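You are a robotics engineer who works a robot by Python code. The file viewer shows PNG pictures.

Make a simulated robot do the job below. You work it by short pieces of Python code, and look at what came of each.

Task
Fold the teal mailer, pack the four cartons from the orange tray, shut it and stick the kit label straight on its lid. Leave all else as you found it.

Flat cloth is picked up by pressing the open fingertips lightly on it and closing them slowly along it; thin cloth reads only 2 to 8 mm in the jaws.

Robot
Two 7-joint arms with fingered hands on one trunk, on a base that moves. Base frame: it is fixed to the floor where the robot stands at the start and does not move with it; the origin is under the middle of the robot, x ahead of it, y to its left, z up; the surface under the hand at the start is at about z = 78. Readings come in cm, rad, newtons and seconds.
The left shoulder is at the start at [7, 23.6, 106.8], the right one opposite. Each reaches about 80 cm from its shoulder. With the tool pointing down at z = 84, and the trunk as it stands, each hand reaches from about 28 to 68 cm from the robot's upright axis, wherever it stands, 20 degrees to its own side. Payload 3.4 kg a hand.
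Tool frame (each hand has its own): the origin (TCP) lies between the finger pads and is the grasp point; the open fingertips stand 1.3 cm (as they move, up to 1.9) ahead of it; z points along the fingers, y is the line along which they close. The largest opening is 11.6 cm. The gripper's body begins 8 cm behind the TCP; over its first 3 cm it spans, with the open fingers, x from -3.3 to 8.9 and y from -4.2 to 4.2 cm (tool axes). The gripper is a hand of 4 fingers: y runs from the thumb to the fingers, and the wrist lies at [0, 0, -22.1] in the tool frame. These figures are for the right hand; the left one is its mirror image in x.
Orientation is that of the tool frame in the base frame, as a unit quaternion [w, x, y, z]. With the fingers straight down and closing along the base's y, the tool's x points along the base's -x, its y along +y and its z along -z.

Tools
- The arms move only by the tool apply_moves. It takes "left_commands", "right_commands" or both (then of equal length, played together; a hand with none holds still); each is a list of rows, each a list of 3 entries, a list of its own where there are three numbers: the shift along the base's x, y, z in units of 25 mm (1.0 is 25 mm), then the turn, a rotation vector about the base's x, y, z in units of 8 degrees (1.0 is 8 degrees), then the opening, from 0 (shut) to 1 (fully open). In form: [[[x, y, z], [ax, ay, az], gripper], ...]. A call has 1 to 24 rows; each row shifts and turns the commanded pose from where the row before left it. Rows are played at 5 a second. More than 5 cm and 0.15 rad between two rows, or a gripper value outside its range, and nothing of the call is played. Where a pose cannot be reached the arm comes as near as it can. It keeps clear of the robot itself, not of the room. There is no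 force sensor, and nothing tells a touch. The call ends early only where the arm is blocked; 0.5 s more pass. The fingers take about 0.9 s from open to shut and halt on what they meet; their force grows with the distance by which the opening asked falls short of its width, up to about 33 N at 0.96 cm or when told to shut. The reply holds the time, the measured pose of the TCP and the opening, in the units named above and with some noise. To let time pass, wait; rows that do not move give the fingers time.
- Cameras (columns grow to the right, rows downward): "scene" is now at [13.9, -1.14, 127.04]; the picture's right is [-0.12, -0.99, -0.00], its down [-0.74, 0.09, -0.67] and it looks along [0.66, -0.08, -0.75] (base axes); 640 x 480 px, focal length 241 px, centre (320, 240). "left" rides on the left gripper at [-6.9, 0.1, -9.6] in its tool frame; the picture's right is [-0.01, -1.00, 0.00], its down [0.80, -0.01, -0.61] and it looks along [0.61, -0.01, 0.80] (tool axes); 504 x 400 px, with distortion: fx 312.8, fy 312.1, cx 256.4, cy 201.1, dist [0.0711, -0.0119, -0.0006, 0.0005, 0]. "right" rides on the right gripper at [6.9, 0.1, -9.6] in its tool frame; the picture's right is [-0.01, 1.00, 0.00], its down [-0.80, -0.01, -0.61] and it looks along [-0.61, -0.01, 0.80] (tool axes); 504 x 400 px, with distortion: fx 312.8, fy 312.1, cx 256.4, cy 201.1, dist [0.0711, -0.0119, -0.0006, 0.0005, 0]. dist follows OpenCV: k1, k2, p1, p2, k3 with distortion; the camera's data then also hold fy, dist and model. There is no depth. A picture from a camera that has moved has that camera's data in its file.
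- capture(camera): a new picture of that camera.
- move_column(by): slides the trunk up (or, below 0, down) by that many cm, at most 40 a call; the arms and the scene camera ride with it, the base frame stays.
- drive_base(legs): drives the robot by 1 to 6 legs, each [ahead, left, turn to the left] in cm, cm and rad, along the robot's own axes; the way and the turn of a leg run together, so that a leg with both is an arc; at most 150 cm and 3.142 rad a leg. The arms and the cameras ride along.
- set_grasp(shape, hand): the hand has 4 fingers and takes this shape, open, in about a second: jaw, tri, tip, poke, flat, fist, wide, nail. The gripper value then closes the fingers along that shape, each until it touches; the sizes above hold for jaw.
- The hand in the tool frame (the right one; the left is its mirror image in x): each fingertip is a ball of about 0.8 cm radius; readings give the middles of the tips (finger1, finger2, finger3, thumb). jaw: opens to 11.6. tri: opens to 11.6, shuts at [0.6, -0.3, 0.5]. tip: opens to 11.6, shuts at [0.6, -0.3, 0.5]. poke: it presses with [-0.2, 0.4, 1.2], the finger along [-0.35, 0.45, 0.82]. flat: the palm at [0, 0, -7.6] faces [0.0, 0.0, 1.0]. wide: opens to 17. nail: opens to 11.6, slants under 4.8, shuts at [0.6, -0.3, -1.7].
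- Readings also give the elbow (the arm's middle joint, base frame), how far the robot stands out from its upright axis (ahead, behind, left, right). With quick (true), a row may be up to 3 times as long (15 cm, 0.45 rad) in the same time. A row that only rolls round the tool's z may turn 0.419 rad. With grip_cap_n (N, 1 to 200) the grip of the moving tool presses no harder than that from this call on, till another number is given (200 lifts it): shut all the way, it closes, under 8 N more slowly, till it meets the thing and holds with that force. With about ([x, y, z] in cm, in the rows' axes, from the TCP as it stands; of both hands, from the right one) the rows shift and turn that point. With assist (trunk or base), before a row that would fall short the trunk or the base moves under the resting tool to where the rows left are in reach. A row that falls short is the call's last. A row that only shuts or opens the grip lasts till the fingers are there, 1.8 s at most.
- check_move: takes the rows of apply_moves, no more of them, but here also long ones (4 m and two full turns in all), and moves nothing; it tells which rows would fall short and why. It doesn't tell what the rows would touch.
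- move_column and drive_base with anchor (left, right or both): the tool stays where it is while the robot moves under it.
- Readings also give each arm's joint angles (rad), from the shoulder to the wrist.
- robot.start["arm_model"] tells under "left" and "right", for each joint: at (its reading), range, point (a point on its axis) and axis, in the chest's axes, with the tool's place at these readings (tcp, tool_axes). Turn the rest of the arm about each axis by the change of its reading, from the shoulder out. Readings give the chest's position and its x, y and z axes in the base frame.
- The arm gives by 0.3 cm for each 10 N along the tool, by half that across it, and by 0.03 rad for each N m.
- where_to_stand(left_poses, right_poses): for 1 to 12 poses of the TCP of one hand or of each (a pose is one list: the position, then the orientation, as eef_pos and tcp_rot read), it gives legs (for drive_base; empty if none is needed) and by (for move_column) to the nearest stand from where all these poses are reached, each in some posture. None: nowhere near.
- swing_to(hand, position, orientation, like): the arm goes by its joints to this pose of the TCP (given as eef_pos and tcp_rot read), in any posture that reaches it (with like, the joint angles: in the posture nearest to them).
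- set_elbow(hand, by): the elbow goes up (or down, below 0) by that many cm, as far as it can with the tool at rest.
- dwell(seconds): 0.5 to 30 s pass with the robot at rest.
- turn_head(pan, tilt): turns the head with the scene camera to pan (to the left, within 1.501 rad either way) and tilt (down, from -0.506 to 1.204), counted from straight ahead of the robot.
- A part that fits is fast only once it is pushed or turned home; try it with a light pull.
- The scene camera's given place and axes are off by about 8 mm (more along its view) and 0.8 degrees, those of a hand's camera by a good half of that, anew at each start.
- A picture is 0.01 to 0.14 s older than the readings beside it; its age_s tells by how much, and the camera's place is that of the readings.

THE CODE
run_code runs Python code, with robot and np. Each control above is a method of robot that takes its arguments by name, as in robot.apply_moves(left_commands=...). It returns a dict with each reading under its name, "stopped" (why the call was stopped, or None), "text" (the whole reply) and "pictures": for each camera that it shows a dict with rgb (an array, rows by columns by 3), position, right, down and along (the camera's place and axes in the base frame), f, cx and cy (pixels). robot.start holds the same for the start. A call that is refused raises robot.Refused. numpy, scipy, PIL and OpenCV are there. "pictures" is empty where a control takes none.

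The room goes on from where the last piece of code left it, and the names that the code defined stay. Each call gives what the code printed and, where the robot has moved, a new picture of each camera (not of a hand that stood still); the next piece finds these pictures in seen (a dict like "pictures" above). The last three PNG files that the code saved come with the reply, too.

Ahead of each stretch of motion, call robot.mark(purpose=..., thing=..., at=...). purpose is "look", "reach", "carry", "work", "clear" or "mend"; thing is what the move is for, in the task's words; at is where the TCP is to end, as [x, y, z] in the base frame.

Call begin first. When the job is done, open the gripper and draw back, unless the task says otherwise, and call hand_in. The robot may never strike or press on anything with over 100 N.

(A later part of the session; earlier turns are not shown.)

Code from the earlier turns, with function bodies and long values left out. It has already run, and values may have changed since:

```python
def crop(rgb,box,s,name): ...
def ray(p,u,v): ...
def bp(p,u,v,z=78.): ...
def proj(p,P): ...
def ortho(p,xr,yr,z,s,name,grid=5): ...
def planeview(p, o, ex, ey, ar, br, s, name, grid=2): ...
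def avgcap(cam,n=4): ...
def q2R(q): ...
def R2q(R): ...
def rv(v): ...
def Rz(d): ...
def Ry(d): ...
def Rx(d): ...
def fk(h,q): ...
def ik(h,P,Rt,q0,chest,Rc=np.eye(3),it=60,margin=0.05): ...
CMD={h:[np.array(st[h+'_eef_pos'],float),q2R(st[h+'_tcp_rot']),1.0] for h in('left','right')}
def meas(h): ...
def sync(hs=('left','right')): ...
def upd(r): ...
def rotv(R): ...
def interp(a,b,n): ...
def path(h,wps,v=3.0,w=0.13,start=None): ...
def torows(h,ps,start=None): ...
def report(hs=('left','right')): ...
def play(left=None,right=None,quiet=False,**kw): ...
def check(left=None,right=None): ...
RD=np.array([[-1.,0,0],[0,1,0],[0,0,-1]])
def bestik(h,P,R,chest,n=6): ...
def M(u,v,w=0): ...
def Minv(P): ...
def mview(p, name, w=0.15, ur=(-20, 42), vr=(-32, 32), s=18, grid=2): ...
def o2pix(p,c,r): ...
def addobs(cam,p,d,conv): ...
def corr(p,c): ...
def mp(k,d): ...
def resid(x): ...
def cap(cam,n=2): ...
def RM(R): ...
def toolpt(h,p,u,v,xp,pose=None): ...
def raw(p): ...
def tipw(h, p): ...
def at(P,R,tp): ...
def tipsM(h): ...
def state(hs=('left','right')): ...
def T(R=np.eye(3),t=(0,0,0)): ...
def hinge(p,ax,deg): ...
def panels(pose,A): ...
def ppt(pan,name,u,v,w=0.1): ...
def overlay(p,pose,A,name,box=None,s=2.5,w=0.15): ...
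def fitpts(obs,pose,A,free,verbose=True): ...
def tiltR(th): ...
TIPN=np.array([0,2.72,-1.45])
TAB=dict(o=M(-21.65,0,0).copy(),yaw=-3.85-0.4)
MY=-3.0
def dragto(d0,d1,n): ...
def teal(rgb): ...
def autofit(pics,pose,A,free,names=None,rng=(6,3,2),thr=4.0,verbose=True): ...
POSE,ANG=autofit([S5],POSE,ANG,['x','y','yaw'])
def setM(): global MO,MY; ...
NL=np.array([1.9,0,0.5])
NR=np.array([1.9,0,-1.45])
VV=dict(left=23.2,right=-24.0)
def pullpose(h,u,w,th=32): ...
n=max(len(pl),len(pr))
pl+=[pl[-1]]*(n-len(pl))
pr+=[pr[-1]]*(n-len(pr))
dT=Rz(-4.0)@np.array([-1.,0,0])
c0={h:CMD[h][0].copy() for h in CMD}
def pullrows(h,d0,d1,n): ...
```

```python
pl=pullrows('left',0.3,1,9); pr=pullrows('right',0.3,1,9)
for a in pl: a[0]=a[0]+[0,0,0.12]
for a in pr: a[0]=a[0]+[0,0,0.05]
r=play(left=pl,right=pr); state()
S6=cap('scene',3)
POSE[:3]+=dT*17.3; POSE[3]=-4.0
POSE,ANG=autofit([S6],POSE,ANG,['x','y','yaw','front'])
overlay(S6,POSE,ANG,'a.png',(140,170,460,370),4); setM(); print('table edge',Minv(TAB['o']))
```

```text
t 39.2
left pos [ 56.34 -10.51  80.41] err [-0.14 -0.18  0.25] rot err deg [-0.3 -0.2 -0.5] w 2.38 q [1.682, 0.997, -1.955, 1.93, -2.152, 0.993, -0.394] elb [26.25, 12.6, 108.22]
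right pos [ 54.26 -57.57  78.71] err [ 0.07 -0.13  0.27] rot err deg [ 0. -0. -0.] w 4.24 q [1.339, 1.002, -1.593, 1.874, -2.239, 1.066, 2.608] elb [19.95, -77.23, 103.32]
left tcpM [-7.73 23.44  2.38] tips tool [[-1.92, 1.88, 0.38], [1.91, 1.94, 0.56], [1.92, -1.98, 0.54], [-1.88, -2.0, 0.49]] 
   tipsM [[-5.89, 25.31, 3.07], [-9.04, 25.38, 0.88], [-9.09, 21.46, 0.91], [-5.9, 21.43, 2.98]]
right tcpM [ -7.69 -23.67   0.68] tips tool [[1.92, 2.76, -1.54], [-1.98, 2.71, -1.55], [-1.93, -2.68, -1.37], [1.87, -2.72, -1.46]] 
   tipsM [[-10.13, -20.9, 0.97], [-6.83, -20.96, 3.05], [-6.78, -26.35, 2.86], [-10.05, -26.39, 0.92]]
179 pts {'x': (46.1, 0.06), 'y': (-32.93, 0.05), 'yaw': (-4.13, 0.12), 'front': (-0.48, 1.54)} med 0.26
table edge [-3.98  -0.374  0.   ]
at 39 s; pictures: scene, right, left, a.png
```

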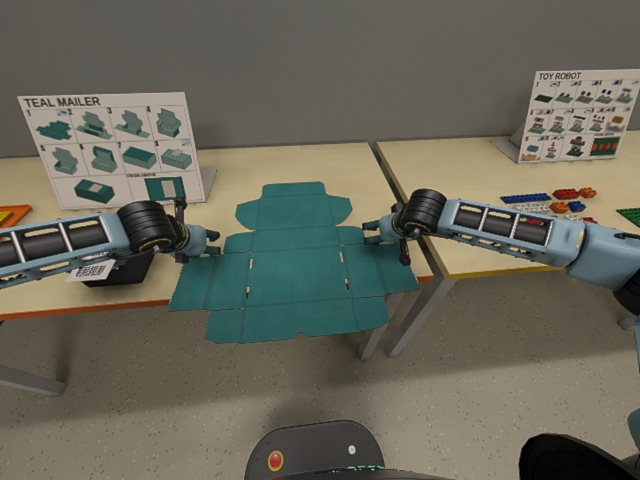

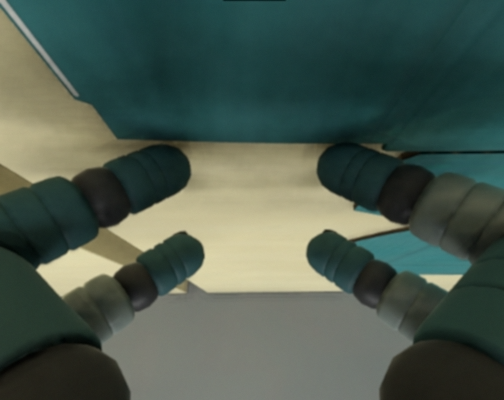

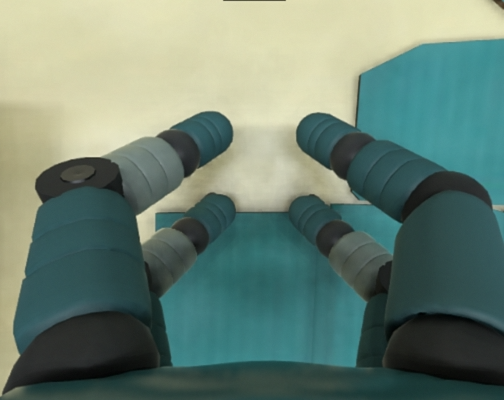

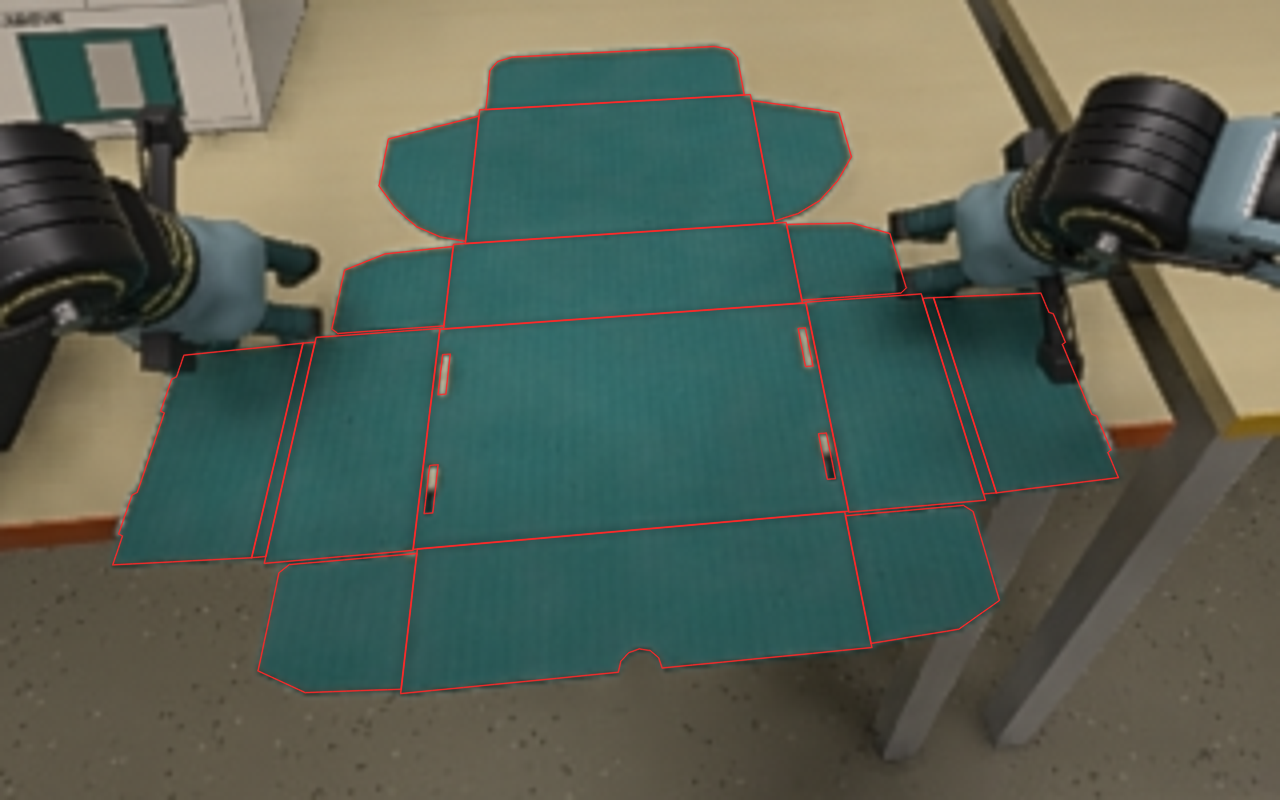

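```python
POSE[:2]-=[0.1,0.05]; setM()
def fingerpts(tip):
    "tip (x,y,z) in tool -> spheres (pos,r)"
    x,y,z=tip; s=np.sign(y) if y else 1; b=np.array([2.7,-8.3]); t=np.array([abs(y),z]); L1,L2=4.8,5.1
    d=np.linalg.norm(t-b); d=min(d,L1+L2-1e-3); a=(L1**2-L2**2+d*d)/(2*d); hh=np.sqrt(max(L1**2-a*a,0)); e=(t-b)/np.linalg.norm(t-b); pip=b+a*e+hh*np.array([e[1],-e[0]])
    out=[]
    for k in np.linspace(0,1,6): q=t+(pip-t)*k; out.append(([x,s*q[0],q[1]],0.82+0.18*k))
    for k in np.linspace(0.2,1,5): q=pip+(b-pip)*k; out.append(([x,s*q[0],q[1]],1.0))
    return out
def tipyz(shape,g):
    w=11.6*g; y=w/2+0.8
    if shape=='nail' and w<=4.8: return y-0.17,(-1.45-0.25*(4.2-w)/4.2)
    return y,0.5
def spheres(h,shape,g,body=True):
    y,z=tipyz(shape,g); out=[]; lab=[]
    for n,(sx,sy) in enumerate([(1,1),(-1,1),(-1,-1),(1,-1)]):
        f=fingerpts((1.9*sx,sy*y,z)); out+=f; lab+=['f%s%s_%d'%('+' if sx>0 else '-','+' if sy>0 else '-',i) for i in range(len(f))]
    if body:
        m=1 if h=='right' else -1
        for X in(-1.8,0,1.8):
            for Y in(-2.7,0,2.7):
                for Z in(-9.4,-11.6): out.append(([X,Y,Z],1.55)); lab.append('palm')
        for Z in(-14,-16.5): out.append(([0,0,Z],3.0)); lab.append('neck')
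        out.append(([0,0,-22.1],5.3)); lab.append('wrist')
        for Y in(-0.7,0.7): out.append(([7.4*m,Y,-10.3],1.6)); lab.append('cam')
        out.append(([4.8*m,0,-11.2],0.8)); lab.append('cam')
        for Z in(-9.3,-11): out.append(([-3.9*m,0,Z],1.0)); lab.append('box')
    return np.array([o[0] for o in out],float),np.array([o[1] for o in out]),lab
def polydist(pts,B,o):
    q=(pts-B[:3,3])@B[:3,:3]; o=np.array(o,float); a=o; b=np.roll(o,-1,0); ab=b-a
    ap=q[:,None,:2]-a[None]; t=np.clip((ap*ab).sum(2)/(ab*ab).sum(1),0,1); d2=np.linalg.norm(ap-t[...,None]*ab,axis=2).min(1)
    ins=(((a[None,:,1]>q[:,None,1])!=(b[None,:,1]>q[:,None,1]))&(q[:,None,0]<ab[None,:,0]*(q[:,None,1]-a[None,:,1])/(ab[None,:,1]+1e-12)+a[None,:,0])).sum(1)%2==1
    return np.hypot(np.where(ins,0,d2),q[:,2]-0.1)-0.09
def tabdist(pts):
    q=(pts-TAB['o'])@Rz(TAB['yaw']); return np.where(q[:,0]>0,q[:,2],np.hypot(q[:,0],np.maximum(q[:,2],0)))
def clear(h,shape,a,pose,A,lim=0.6,skip=()):
    c,r,lab=spheres(h,shape,a[2]); W=a[0]+c@a[1].T; res={}
    for k,(B,o) in panels(pose,A).items():
        if k.startswith('slot') or k in skip: continue
        d=polydist(W,B,o)-r; i=np.argmin(d)
        if d[i]<lim: res[k]=(round(float(d[i]),2),lab[i])
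    d=tabdist(W)-r; i=np.argmin(d)
    if d[i]<lim: res['table']=(round(float(d[i]),2),lab[i])
    return res
def hh(al,sl,ar,sr):
    c,r,l1=spheres('left',sl,al[2]); W=al[0]+c@al[1].T; c2,r2,l2=spheres('right',sr,ar[2]); W2=ar[0]+c2@ar[1].T
    d=np.linalg.norm(W[:,None]-W2[None],axis=2)-r[:,None]-r2[None]; i,j=np.unravel_index(d.argmin(),d.shape); return round(float(d.min()),1),l1[i],l2[j]
def frontpose(phi,v=-7,r=5.7,off=0.95):
    f=np.radians(phi); th=np.interp(phi,[0,40,90,130],[36,28,14,4]); R=tiltR(th)
    p=np.array([-7.72,0.1])+r*np.array([-np.cos(f),np.sin(f)])-off*np.array([np.sin(f),np.cos(f)])
    return [at(M(p[0],v,p[1]),R,TIPN),R,0.36]
HOLD=[M(3.6,3.5,1.0),RM(RD),1.0]
for phi in(0,20,45,70,90,115,130): print(phi,clear('right','nail',frontpose(phi),POSE,dict(ANG,front=phi)),hh(HOLD,'jaw',frontpose(phi),'nail'),clear('left','jaw',HOLD,POSE,dict(ANG,front=phi),skip=['base']))
R36=tiltR(36)
pl=path('left',[(CMD['left'][0]+[0.4,0,2.2],None,None,1.2),(M(3.6,3.5,3.4),RM(RD),1.0,2.2),(M(3.6,3.5,2.0),None,None,0.7),(HOLD[0],None,None,0.5)])
pr=path('right',[(CMD['right'][0]+[0.4,0,2.6],None,None,1.4),(at(M(-17.6,-7,2.6),R36,TIPN),R36,None,2.4),(at(M(-17.6,-7,-1.3),R36,TIPN),None,None,1.4),(at(M(-13.4,-7,-1.25),R36,TIPN),None,None,1.1)],w=0.14)
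for k,a in enumerate(pr): print(k,clear('right','nail',a,POSE,ANG),hh(pl[min(k,len(pl)-1)],'jaw',a,'nail'))
check(left=pl,right=pr)
```

```text
0 {'front': (-0.38, 'f++_2')} (8.6, 'f+-_5', 'f--_5') {'table': (-0.32, 'f++_0')}
20 {'front': (0.04, 'f++_0')} (8.4, 'f+-_5', 'f--_4') {'table': (-0.32, 'f++_0')}
45 {'front': (0.04, 'f++_0')} (7.2, 'palm', 'f--_5') {'table': (-0.32, 'f++_0')}
70 {'front': (0.04, 'f++_0')} (5.3, 'palm', 'f--_5') {'table': (-0.32, 'f++_0')}
90 {'front': (0.04, 'f-+_0')} (4.0, 'palm', 'f--_5') {'table': (-0.32, 'f++_0')}
115 {'front': (0.04, 'f-+_0')} (2.0, 'f+-_5', 'f--_1') {'table': (-0.32, 'f++_0')}
130 {'front': (0.04, 'f++_0')} (1.2, 'f+-_5', 'f--_1') {'table': (-0.32, 'f++_0')}
0 {} (34.3, 'f+-_5', 'f++_5')
1 {} (34.3, 'f+-_5', 'f++_5')
2 {} (30.6, 'f+-_5', 'f-+_5')
3 {} (27.0, 'f+-_5', 'f-+_5')
4 {} (23.6, 'f+-_5', 'f-+_5')
5 {} (20.7, 'f+-_5', 'f-+_5')
6 {} (18.3, 'f+-_5', 'f-+_5')
7 {} (16.5, 'f+-_5', 'f-+_5')
8 {} (15.3, 'f+-_5', 'f-+_3')
9 {} (13.7, 'f+-_2', 'f-+_0')
10 {} (11.6, 'f+-_3', 'f--_0')
11 {} (9.7, 'f+-_2', 'f--_0')
12 {} (10.5, 'f+-_5', 'f--_2')
13 {} (11.6, 'f+-_5', 'f--_3')
14 {} (12.9, 'palm', 'f--_5')
15 {} (12.9, 'palm', 'f--_5')
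16 {} (12.7, 'f+-_5', 'f--_5')
17 {} (12.5, 'f+-_5', 'f--_5')
18 {} (11.5, 'f+-_5', 'f--_5')
19 {'front': (0.4, 'f++_0')} (10.5, 'f+-_5', 'f--_5')
20 {'front': (0.18, 'f-+_1')} (9.5, 'f+-_5', 'f--_5')
21 {'front': (-0.04, 'f++_2')} (8.5, 'f+-_5', 'f--_5')
left 16 rows: every row is in reach
left fingertips at the last pose, as now bent (base frame): [[51.9, -28.1, 78.7], [48.2, -27.8, 78.6], [47.9, -31.7, 78.6], [51.7, -32.0, 78.6]]
right 22 rows: right hand would fall short: row 13, 14, 15 (row 13: joint 4 at its end (1 is at the shoulder); short by 0.8 cm and 0.035 rad; another posture of the arm reaches the last pose; with assist the robot looks for a place from which the rows are in reach)
right fingertips at the last pose, as now bent (base frame): [[31.8, -41.0, 76.8], [32.1, -37.2, 76.8], [36.4, -37.5, 79.9], [36.1, -41.3, 79.9]]
at 39 s; pictures: scene
```

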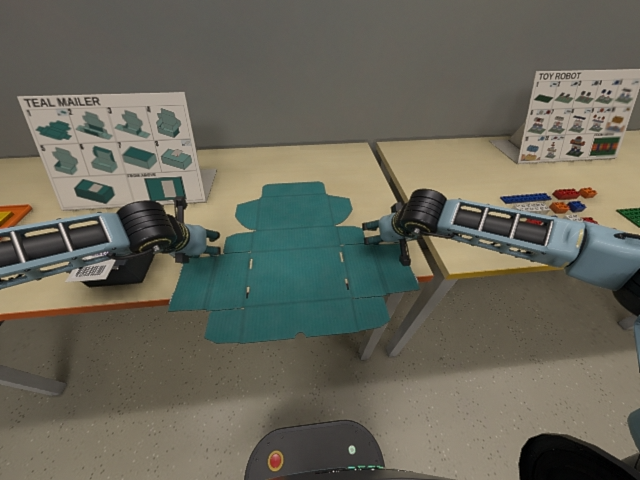

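```python
R26=tiltR(24); R35=tiltR(35)
pr=path('right',[(CMD['right'][0]+[0.4,0,2.6],None,None,1.4),(at(M(-17.0,-6.5,2.4),R26,TIPN),R26,None,2.4),(at(M(-17.0,-6.5,-1.25),R35,TIPN),R35,None,1.3),(at(M(-13.6,-6.8,-1.2),R36,TIPN),R36,None,1.1)],w=0.14)
print([ (k,c) for k,c in enumerate(clear('right','nail',a,POSE,ANG) for a in pr) if c])
t=robot.check_move(right_commands=torows('right',pr))['text']; print(t)
if t.startswith('every'):
    robot.mark(purpose='reach',thing='front wall of the teal mailer',at=[float(v) for v in pr[-1][0]])
    r=play(left=pl,right=pr); state()
```

```text
[(18, {'front': (0.58, 'f-+_0')}), (19, {'front': (0.35, 'f++_0')}), (20, {'front': (0.13, 'f++_1')}), (21, {'front': (-0.06, 'f++_2')})]
every row is in reach
right fingertips at the last pose, as now bent (base frame): [[31.6, -40.8, 76.9], [31.9, -37.0, 76.9], [36.2, -37.4, 80.1], [35.9, -41.1, 80.1]]
t 44.0
left pos [ 49.89 -29.9   79.38] err [ 0.05 -0.15  0.35] rot err deg [0.  0.1 0.1] w 11.45 q [1.616, 0.297, -1.799, 1.398, -1.491, 1.365, -0.49] elb [34.92, -3.87, 107.72]
right pos [ 34.75 -39.27  77.32] err [-0.24 -0.27  0.06] rot err deg [-0.3 -0.  -0. ] w 4.29 q [1.487, 0.482, -1.991, 2.409, -2.536, 1.616, 2.056] elb [29.25, -66.44, 103.55]
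left tcpM [3.66 3.35 1.35] tips tool [[-1.89, 6.68, 0.34], [1.89, 6.7, 0.39], [1.95, -6.58, 0.43], [-1.9, -6.59, 0.37]] 
   tipsM [[5.54, 10.04, 1.01], [1.76, 10.05, 0.96], [1.73, -3.23, 0.92], [5.58, -3.23, 0.98]]
right tcpM [-10.76  -7.08  -0.71] tips tool [[1.92, 2.76, -1.54], [-1.98, 2.71, -1.55], [-1.93, -2.68, -1.37], [1.87, -2.72, -1.46]] 
   tipsM [[-13.9, -9.0, -1.08], [-13.86, -5.1, -1.06], [-9.4, -5.14, 1.97], [-9.42, -8.94, 2.08]]
at 44 s; pictures: scene, right, left
```

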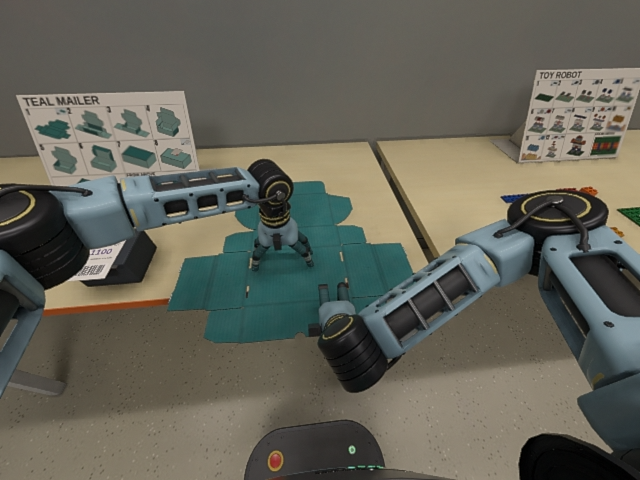

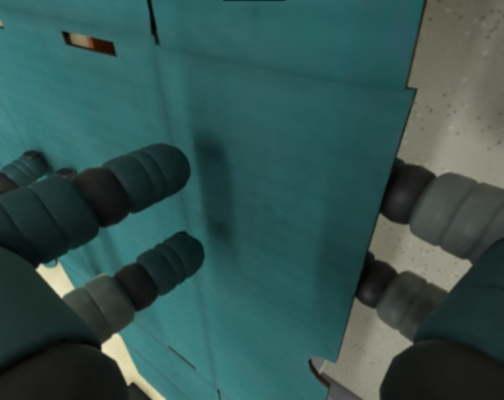

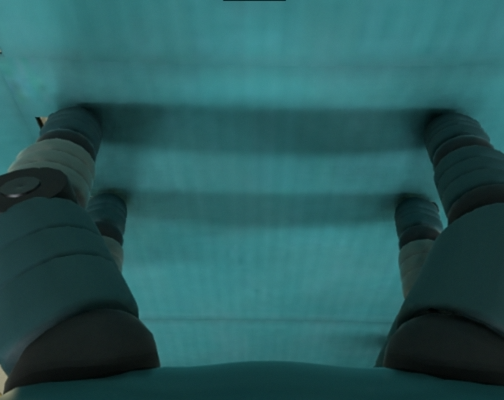

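```python
pr=[frontpose(p) for p in np.linspace(6,115,13)]
robot.mark(purpose='work',thing='front wall of the teal mailer',at=[float(v) for v in pr[-1][0]])
r=play(right=pr); state(['right'])
Sa=cap('scene',2);Ra_=cap('right',1)
pr=path('right',[(CMD['right'][0]+Rz(MY)@[-3.3,0,0.3],None,None,0.9)])
r=play(right=pr); state(['right'])
Sb=cap('scene',2);Rb_=cap('right',1); Lb_=cap('left',1)
overlay(Sa,POSE,dict(ANG,front=115),'a.png',(140,170,460,370),4)
overlay(Sb,POSE,dict(ANG,front=90),'b.png',(140,170,460,370),4)
overlay(Rb_,POSE,dict(ANG,front=90),'c.png')
```

```text
t 47.2
right pos [ 41.91 -39.95  82.56] err [-0.31 -0.22 -0.07] rot err deg [ 0.2 -0.1  0.2] w 4.2 q [1.583, 0.565, -1.655, 1.955, -1.726, 1.47, 1.407] elb [28.49, -68.4, 107.02]
right tcpM [-3.57 -7.25  4.53] tips tool [[1.9, 2.6, -1.53], [-1.98, 2.71, -1.55], [-1.93, -2.68, -1.37], [1.87, -2.72, -1.46]] 
   tipsM [[-6.35, -9.16, 5.68], [-6.48, -5.28, 5.7], [-1.11, -5.31, 6.26], [-1.07, -9.11, 6.34]]
t 48.7
right pos [ 38.8  -39.59  82.91] err [-0.13 -0.1  -0.02] rot err deg [ 0.  -0.1  0.1] w 4.19 q [1.585, 0.588, -1.651, 2.073, -1.735, 1.491, 1.504] elb [28.26, -69.15, 107.01]
right tcpM [-6.7  -7.11  4.88] tips tool [[1.92, 2.63, -1.57], [-1.82, 2.6, -1.53], [-1.93, -2.68, -1.37], [1.87, -2.72, -1.46]] 
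   tipsM [[-9.52, -9.04, 6.07], [-9.49, -5.3, 6.04], [-4.24, -5.18, 6.61], [-4.2, -8.98, 6.7]]
at 49 s; pictures: scene, right, a.png, b.png, c.png
```

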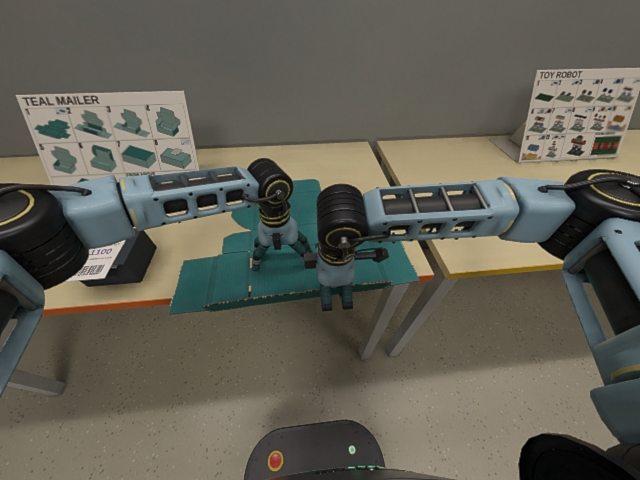

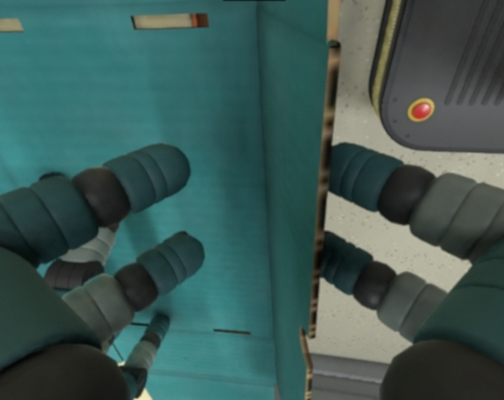

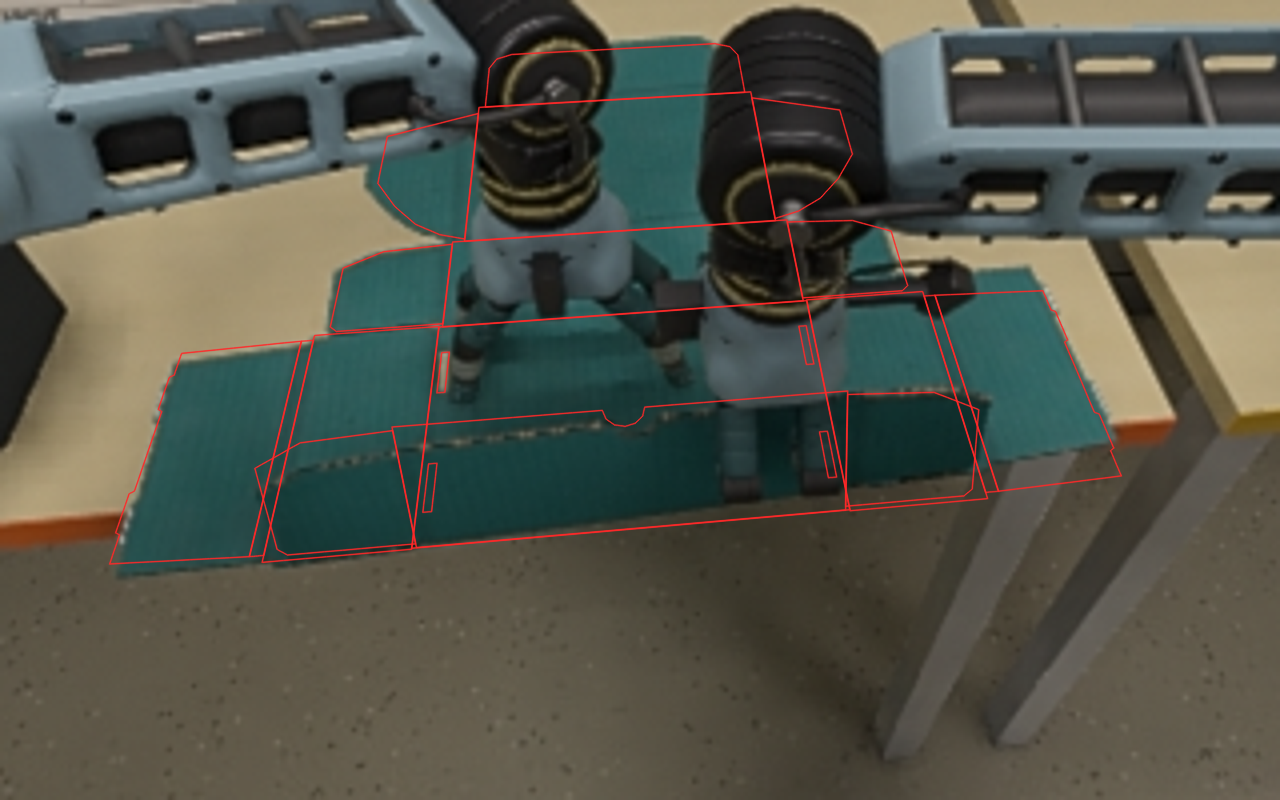

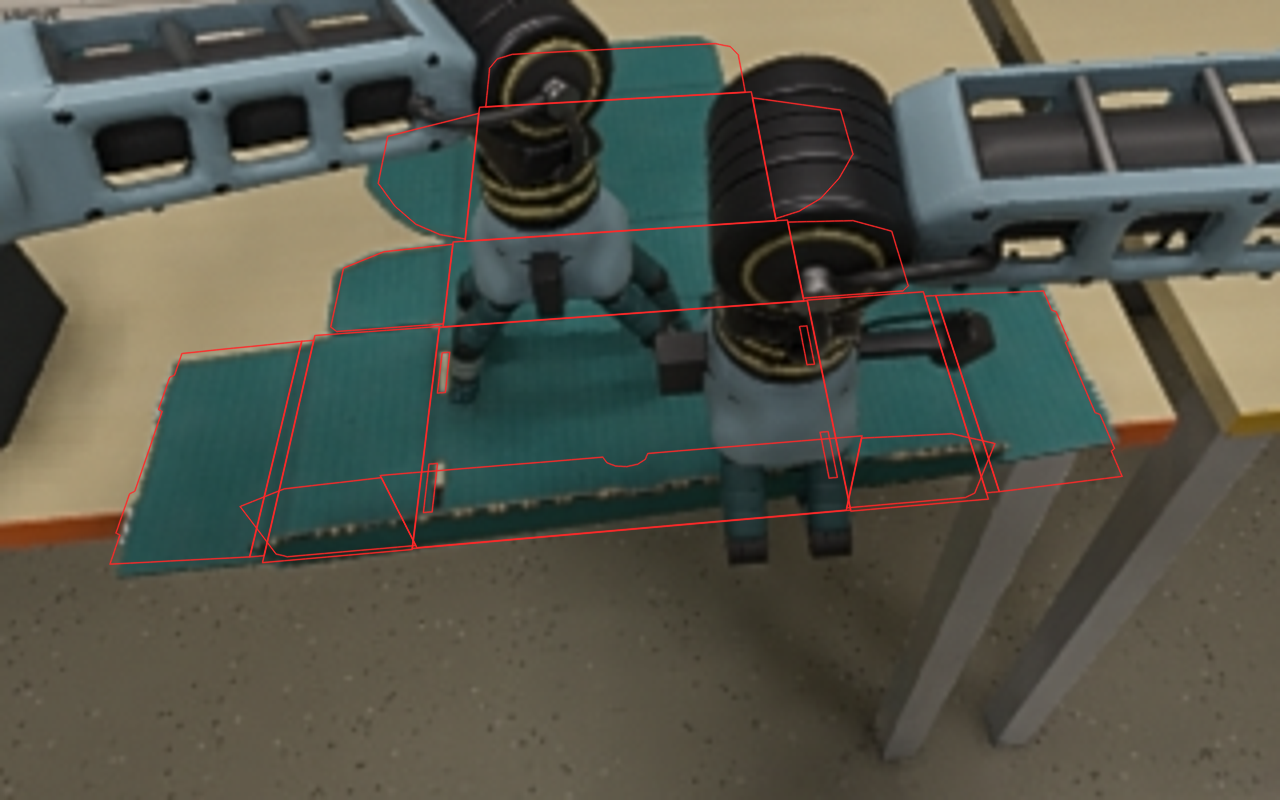

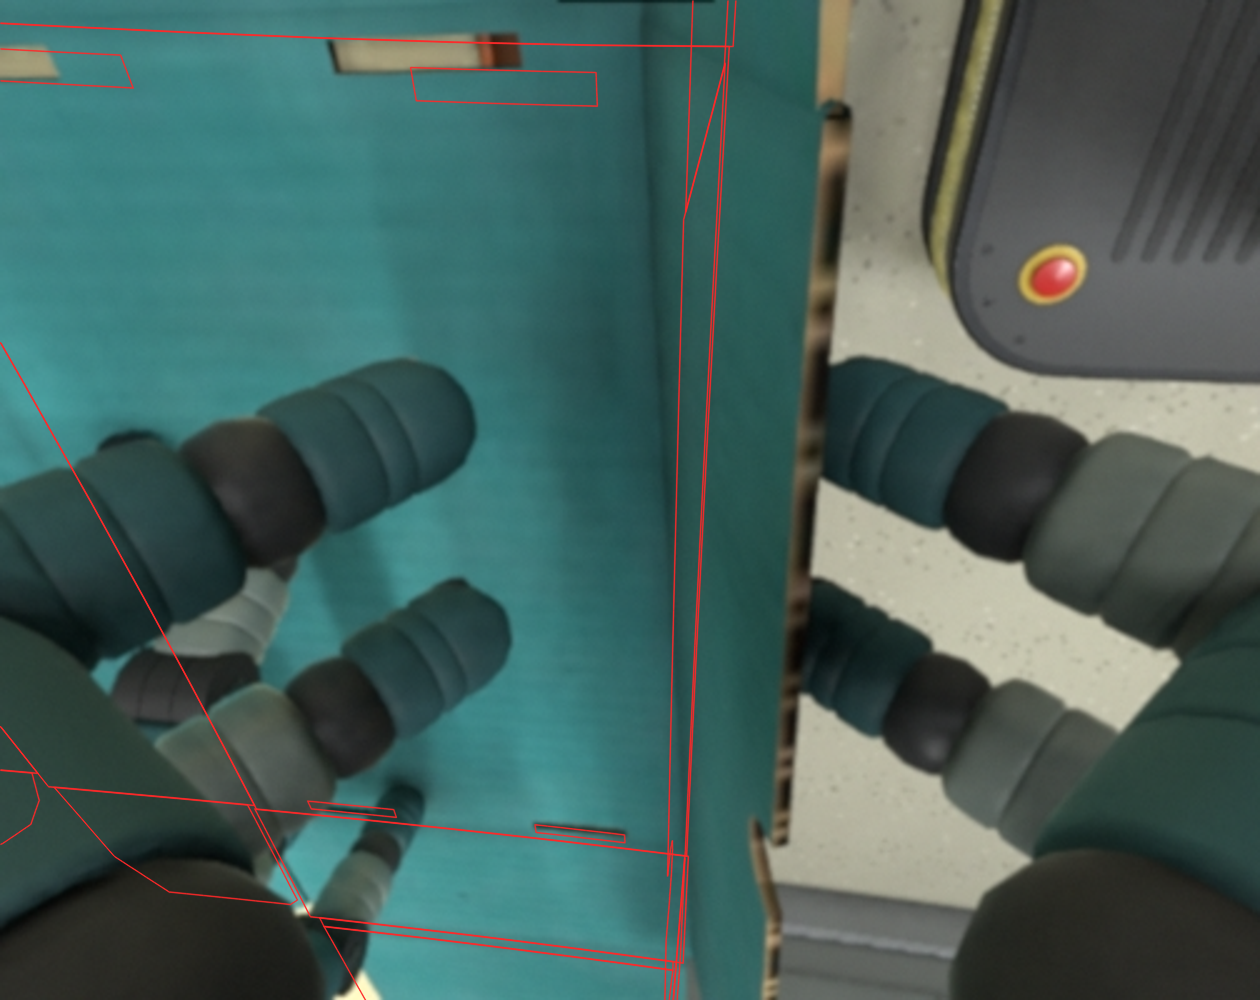

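```python
POSE[3]+=2.4; POSE[0]+=0.5
POSE,ANG=autofit([Sb],POSE,ANG,['x','y','yaw'],names=['iL','iR','oL','oR','tuck','dL','ebL','ebR']); POSE[:2]-=[0.1,0.05]; setM()
print('loaded')
fitpts([(Sa,'front',-15.38,11.82,140+405/4-.4,170+448/4-.4),(Sa,'front',-14.31,0,140+628/4-.4,170+436/4-.4),(Sa,'efL',-13.58,19.04,140+272/4-.4,170+490/4-.4),(Sa,'efR',-13.58,-19.04,140+988/4-.4,170+400/4-.4)],POSE,dict(ANG,front=110),['front'])
print('eased')
fitpts([(Rb_,'front',-15.38,-11.82,836/2.5,113/2.5),(Rb_,'front',-15.38,-1.1,781/2.5,843/2.5)],POSE,dict(ANG,front=75),['front'])
pr=[frontpose(p) for p in (68,60,52)]
r=play(right=pr); state(['right'])
Rb_=cap('right',1)
overlay(Rb_,POSE,dict(ANG,front=60),'c.png')
```

```text
89 pts {'x': (46.8, 0.07), 'y': (-33.26, 0.06), 'yaw': (-1.03, 0.18)} med 0.24
loaded
{'front': (101.25, 1.35)} res [-2.   0.   2.2 -0.8 -3.7  0.4  0.3 -0.6]
eased
{'front': (71.06, 0.15)} res [ 0.2 -5.3 -1.4 -2.7]
Traceback (most recent call last):
  File "code35", line 9, in <module>
    r=play(right=pr); state(['right'])
  File "code5", line 41, in play
    r=upd(robot.apply_moves(**args,**kw)); PICS.append(r['pictures'])
          ~~~~~~~~~~~~~~~~~^^^^^^^^^^^^^
Refused: row 1 steps farther than a row can; nothing moved
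at 49 s; pictures: scene
```

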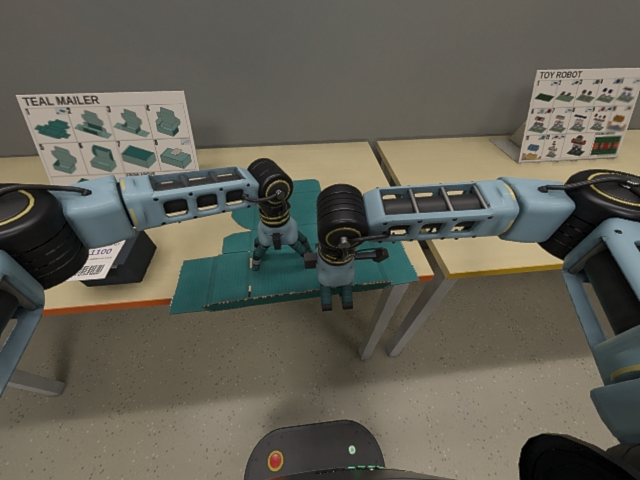

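```python
ANG['front']=71
P,R=meas('right'); print(clear('right','nail',[P,R,0.36],POSE,ANG,lim=2)); state()
overlay(Rb_,POSE,ANG,'c.png'); overlay(Sb,POSE,ANG,'b.png',(140,170,460,370),4); crop(Lb_['rgb'],(0,0,504,400),2,'a.png')
```

```text
{'front': (-0.12, 'f-+_0')}
left tcpM [3.21 3.46 1.43] tips tool [[-1.87, 6.68, 0.54], [1.9, 6.54, 0.48], [1.88, -6.62, 0.49], [-1.92, -6.64, 0.45]] 
   tipsM [[5.41, 10.04, 0.89], [1.64, 10.09, 0.95], [1.0, -3.05, 0.94], [4.8, -3.26, 0.98]]
right tcpM [-7.78 -6.42  4.88] tips tool [[1.92, 2.63, -1.57], [-1.82, 2.6, -1.53], [-1.93, -2.68, -1.37], [1.87, -2.72, -1.46]] 
   tipsM [[-10.7, -8.19, 6.07], [-10.47, -4.46, 6.04], [-5.22, -4.63, 6.61], [-5.39, -8.42, 6.7]]
at 49 s; pictures: c.png, b.png, a.png
```

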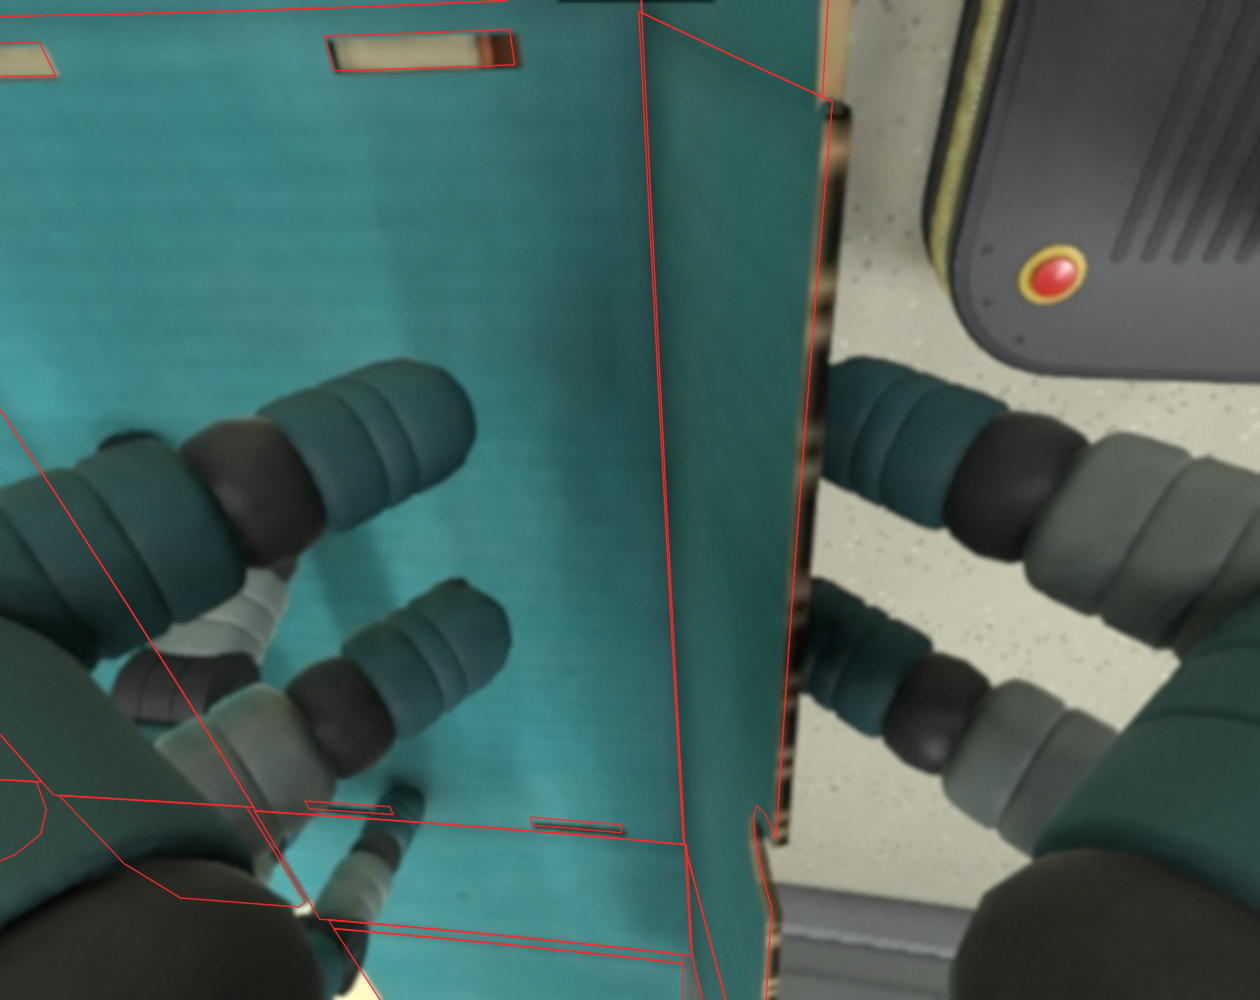

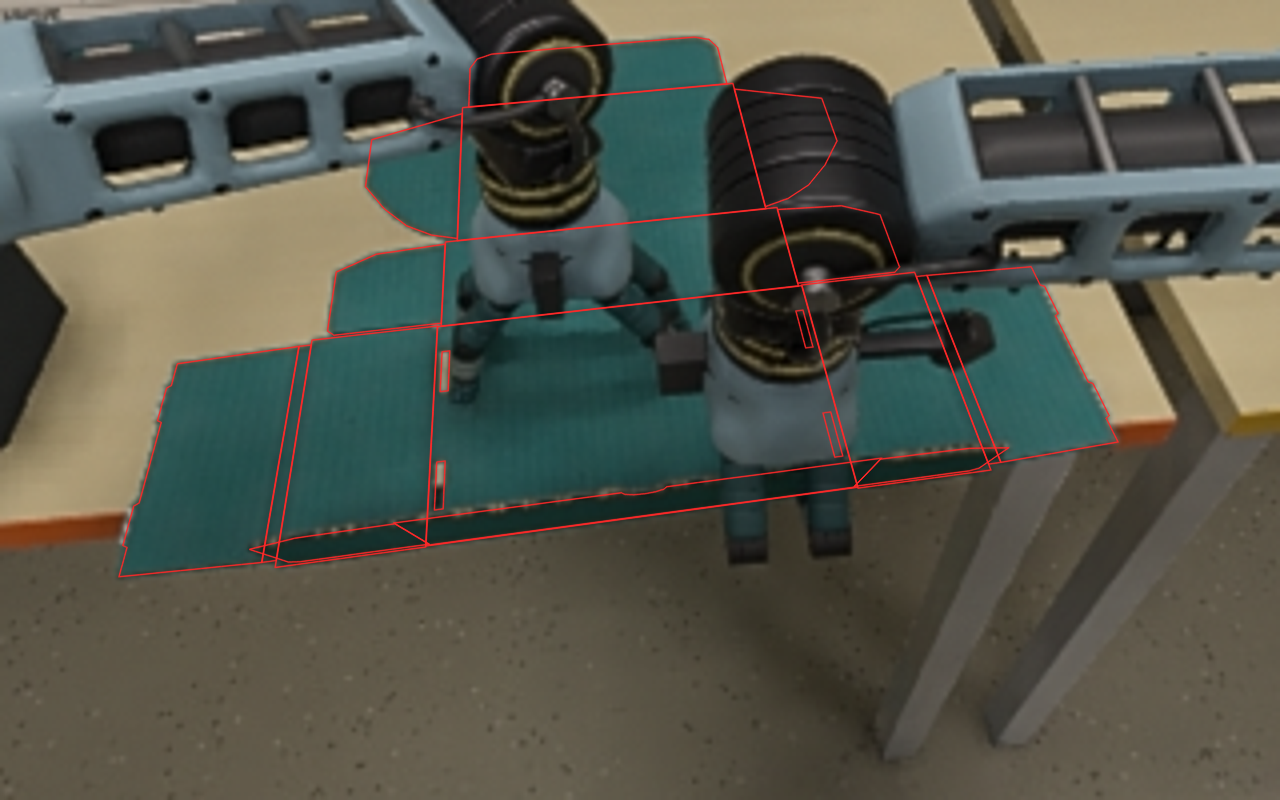

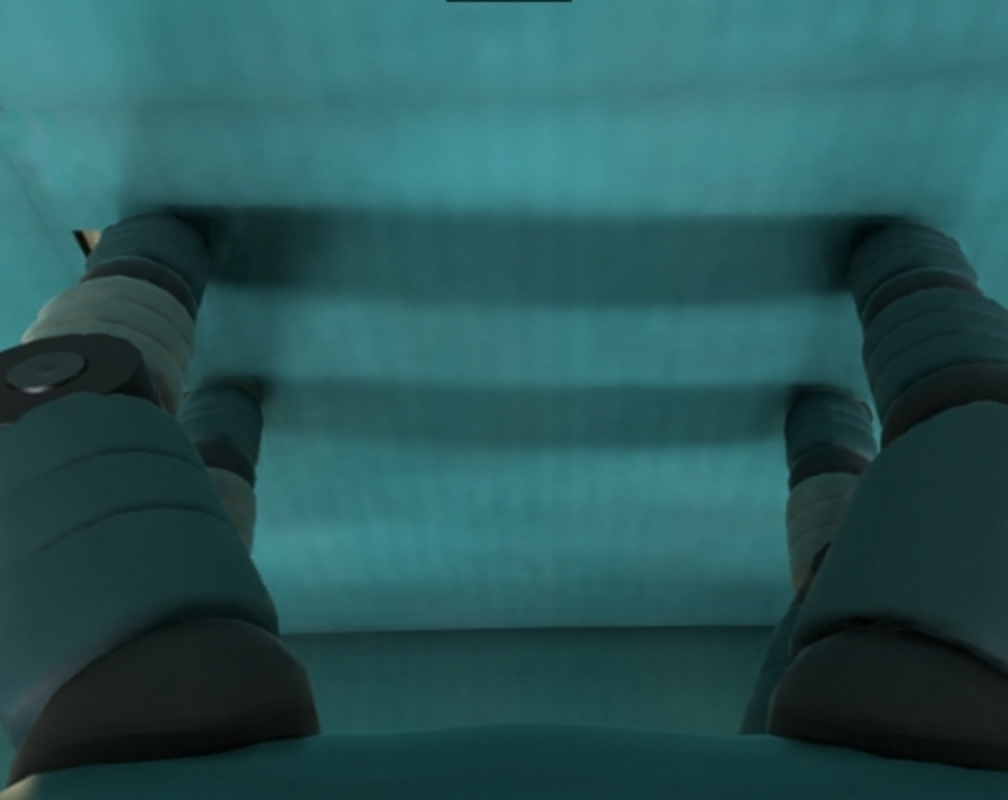

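```python
a=frontpose(52,v=-7.0); a[1]=tiltR(14); f=np.radians(52); p=np.array([-7.72,0.1])+5.9*np.array([-np.cos(f),np.sin(f)])-0.95*np.array([np.sin(f),np.cos(f)]); a[0]=at(M(p[0],-7.0,p[1]+0.2),a[1],TIPN)
pr=path('right',[(a[0],a[1],None,0.8)])
r=play(right=pr); state(['right'])
Rb_=cap('right',1); Sb=cap('scene',2)
overlay(Rb_,POSE,dict(ANG,front=60),'c.png')
```

```text
t 50.1
right pos [ 37.42 -40.25  81.58] err [-0.04 -0.11 -0.07] rot err deg [0.  0.1 0.1] w 4.25 q [1.606, 0.639, -1.724, 2.222, -1.878, 1.443, 1.571] elb [27.58, -70.25, 107.1]
right tcpM [-9.15 -7.11  3.55] tips tool [[1.92, 2.63, -1.57], [-1.83, 2.73, -1.47], [-1.93, -2.68, -1.37], [1.87, -2.72, -1.46]] 
   tipsM [[-12.08, -9.03, 4.44], [-12.15, -5.28, 4.32], [-6.88, -5.18, 5.52], [-6.86, -8.98, 5.62]]
at 50 s; pictures: scene, right, c.png
```

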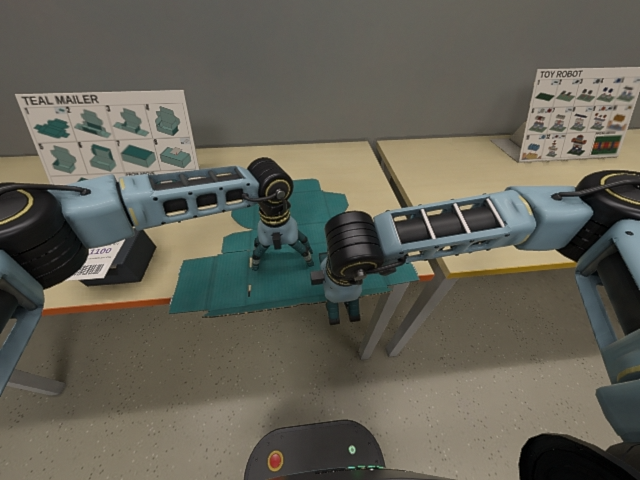

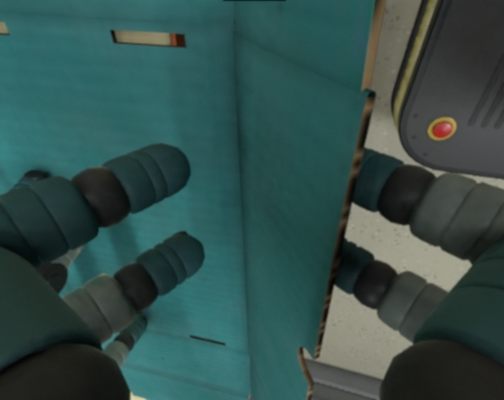

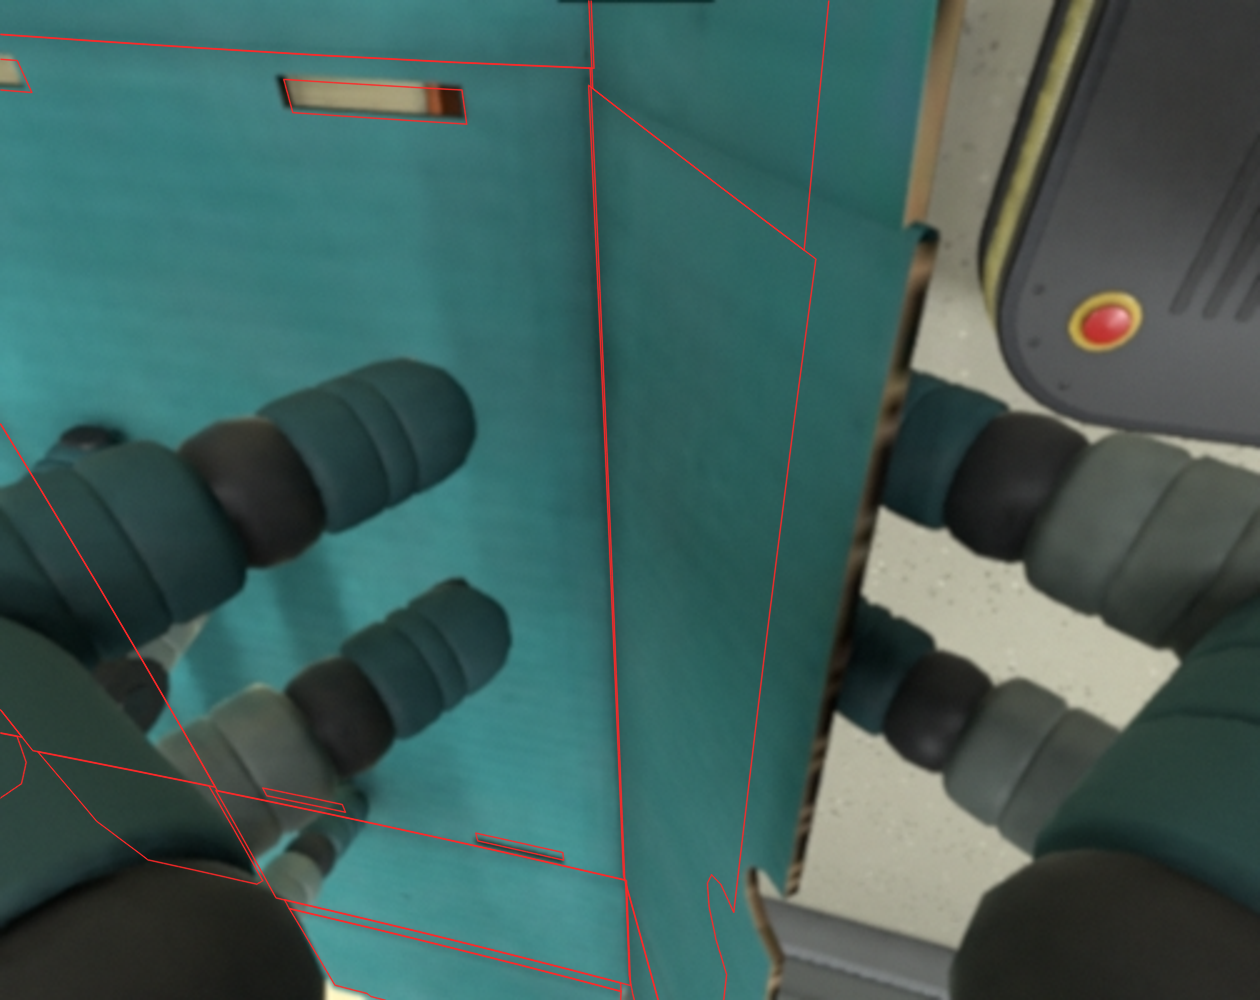

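```python
fitpts([(Rb_,'front',-15.38,-11.82,927/2.5,235/2.5),(Rb_,'front',-15.38,-1.1,793/2.5,893/2.5)],POSE,dict(ANG,front=55),['front'])
a=frontpose(25,v=-7.0,r=6.0)
pr=path('right',[(a[0],a[1],None,0.9)])
print([clear('right','nail',a,POSE,dict(ANG,front=50),lim=1) for a in pr])
r=play(right=pr); state(['right'])
Rb_=cap('right',1); Sb=cap('scene',2)
overlay(Rb_,POSE,dict(ANG,front=40),'c.png')
```

```text
{'front': (52.48, 0.19)} res [ 0.3  1.8 -0.9 -1.9]
[{'front': (0.65, 'f-+_0')}, {}, {}]
t 51.3
right pos [ 36.   -40.46  80.06] err [-0.09 -0.34  0.1 ] rot err deg [ 0.   0.1 -0.1] w 4.25 q [1.564, 0.618, -1.878, 2.435, -2.342, 1.517, 1.866] elb [27.71, -69.74, 105.6]
right tcpM [-10.57  -7.34   2.03] tips tool [[1.98, 2.69, -1.5], [-1.83, 2.73, -1.47], [-1.93, -2.68, -1.37], [1.87, -2.72, -1.46]] 
   tipsM [[-13.65, -9.32, 1.93], [-13.66, -5.51, 1.89], [-8.97, -5.42, 4.58], [-8.98, -9.22, 4.68]]
at 51 s; pictures: scene, right, c.png
```

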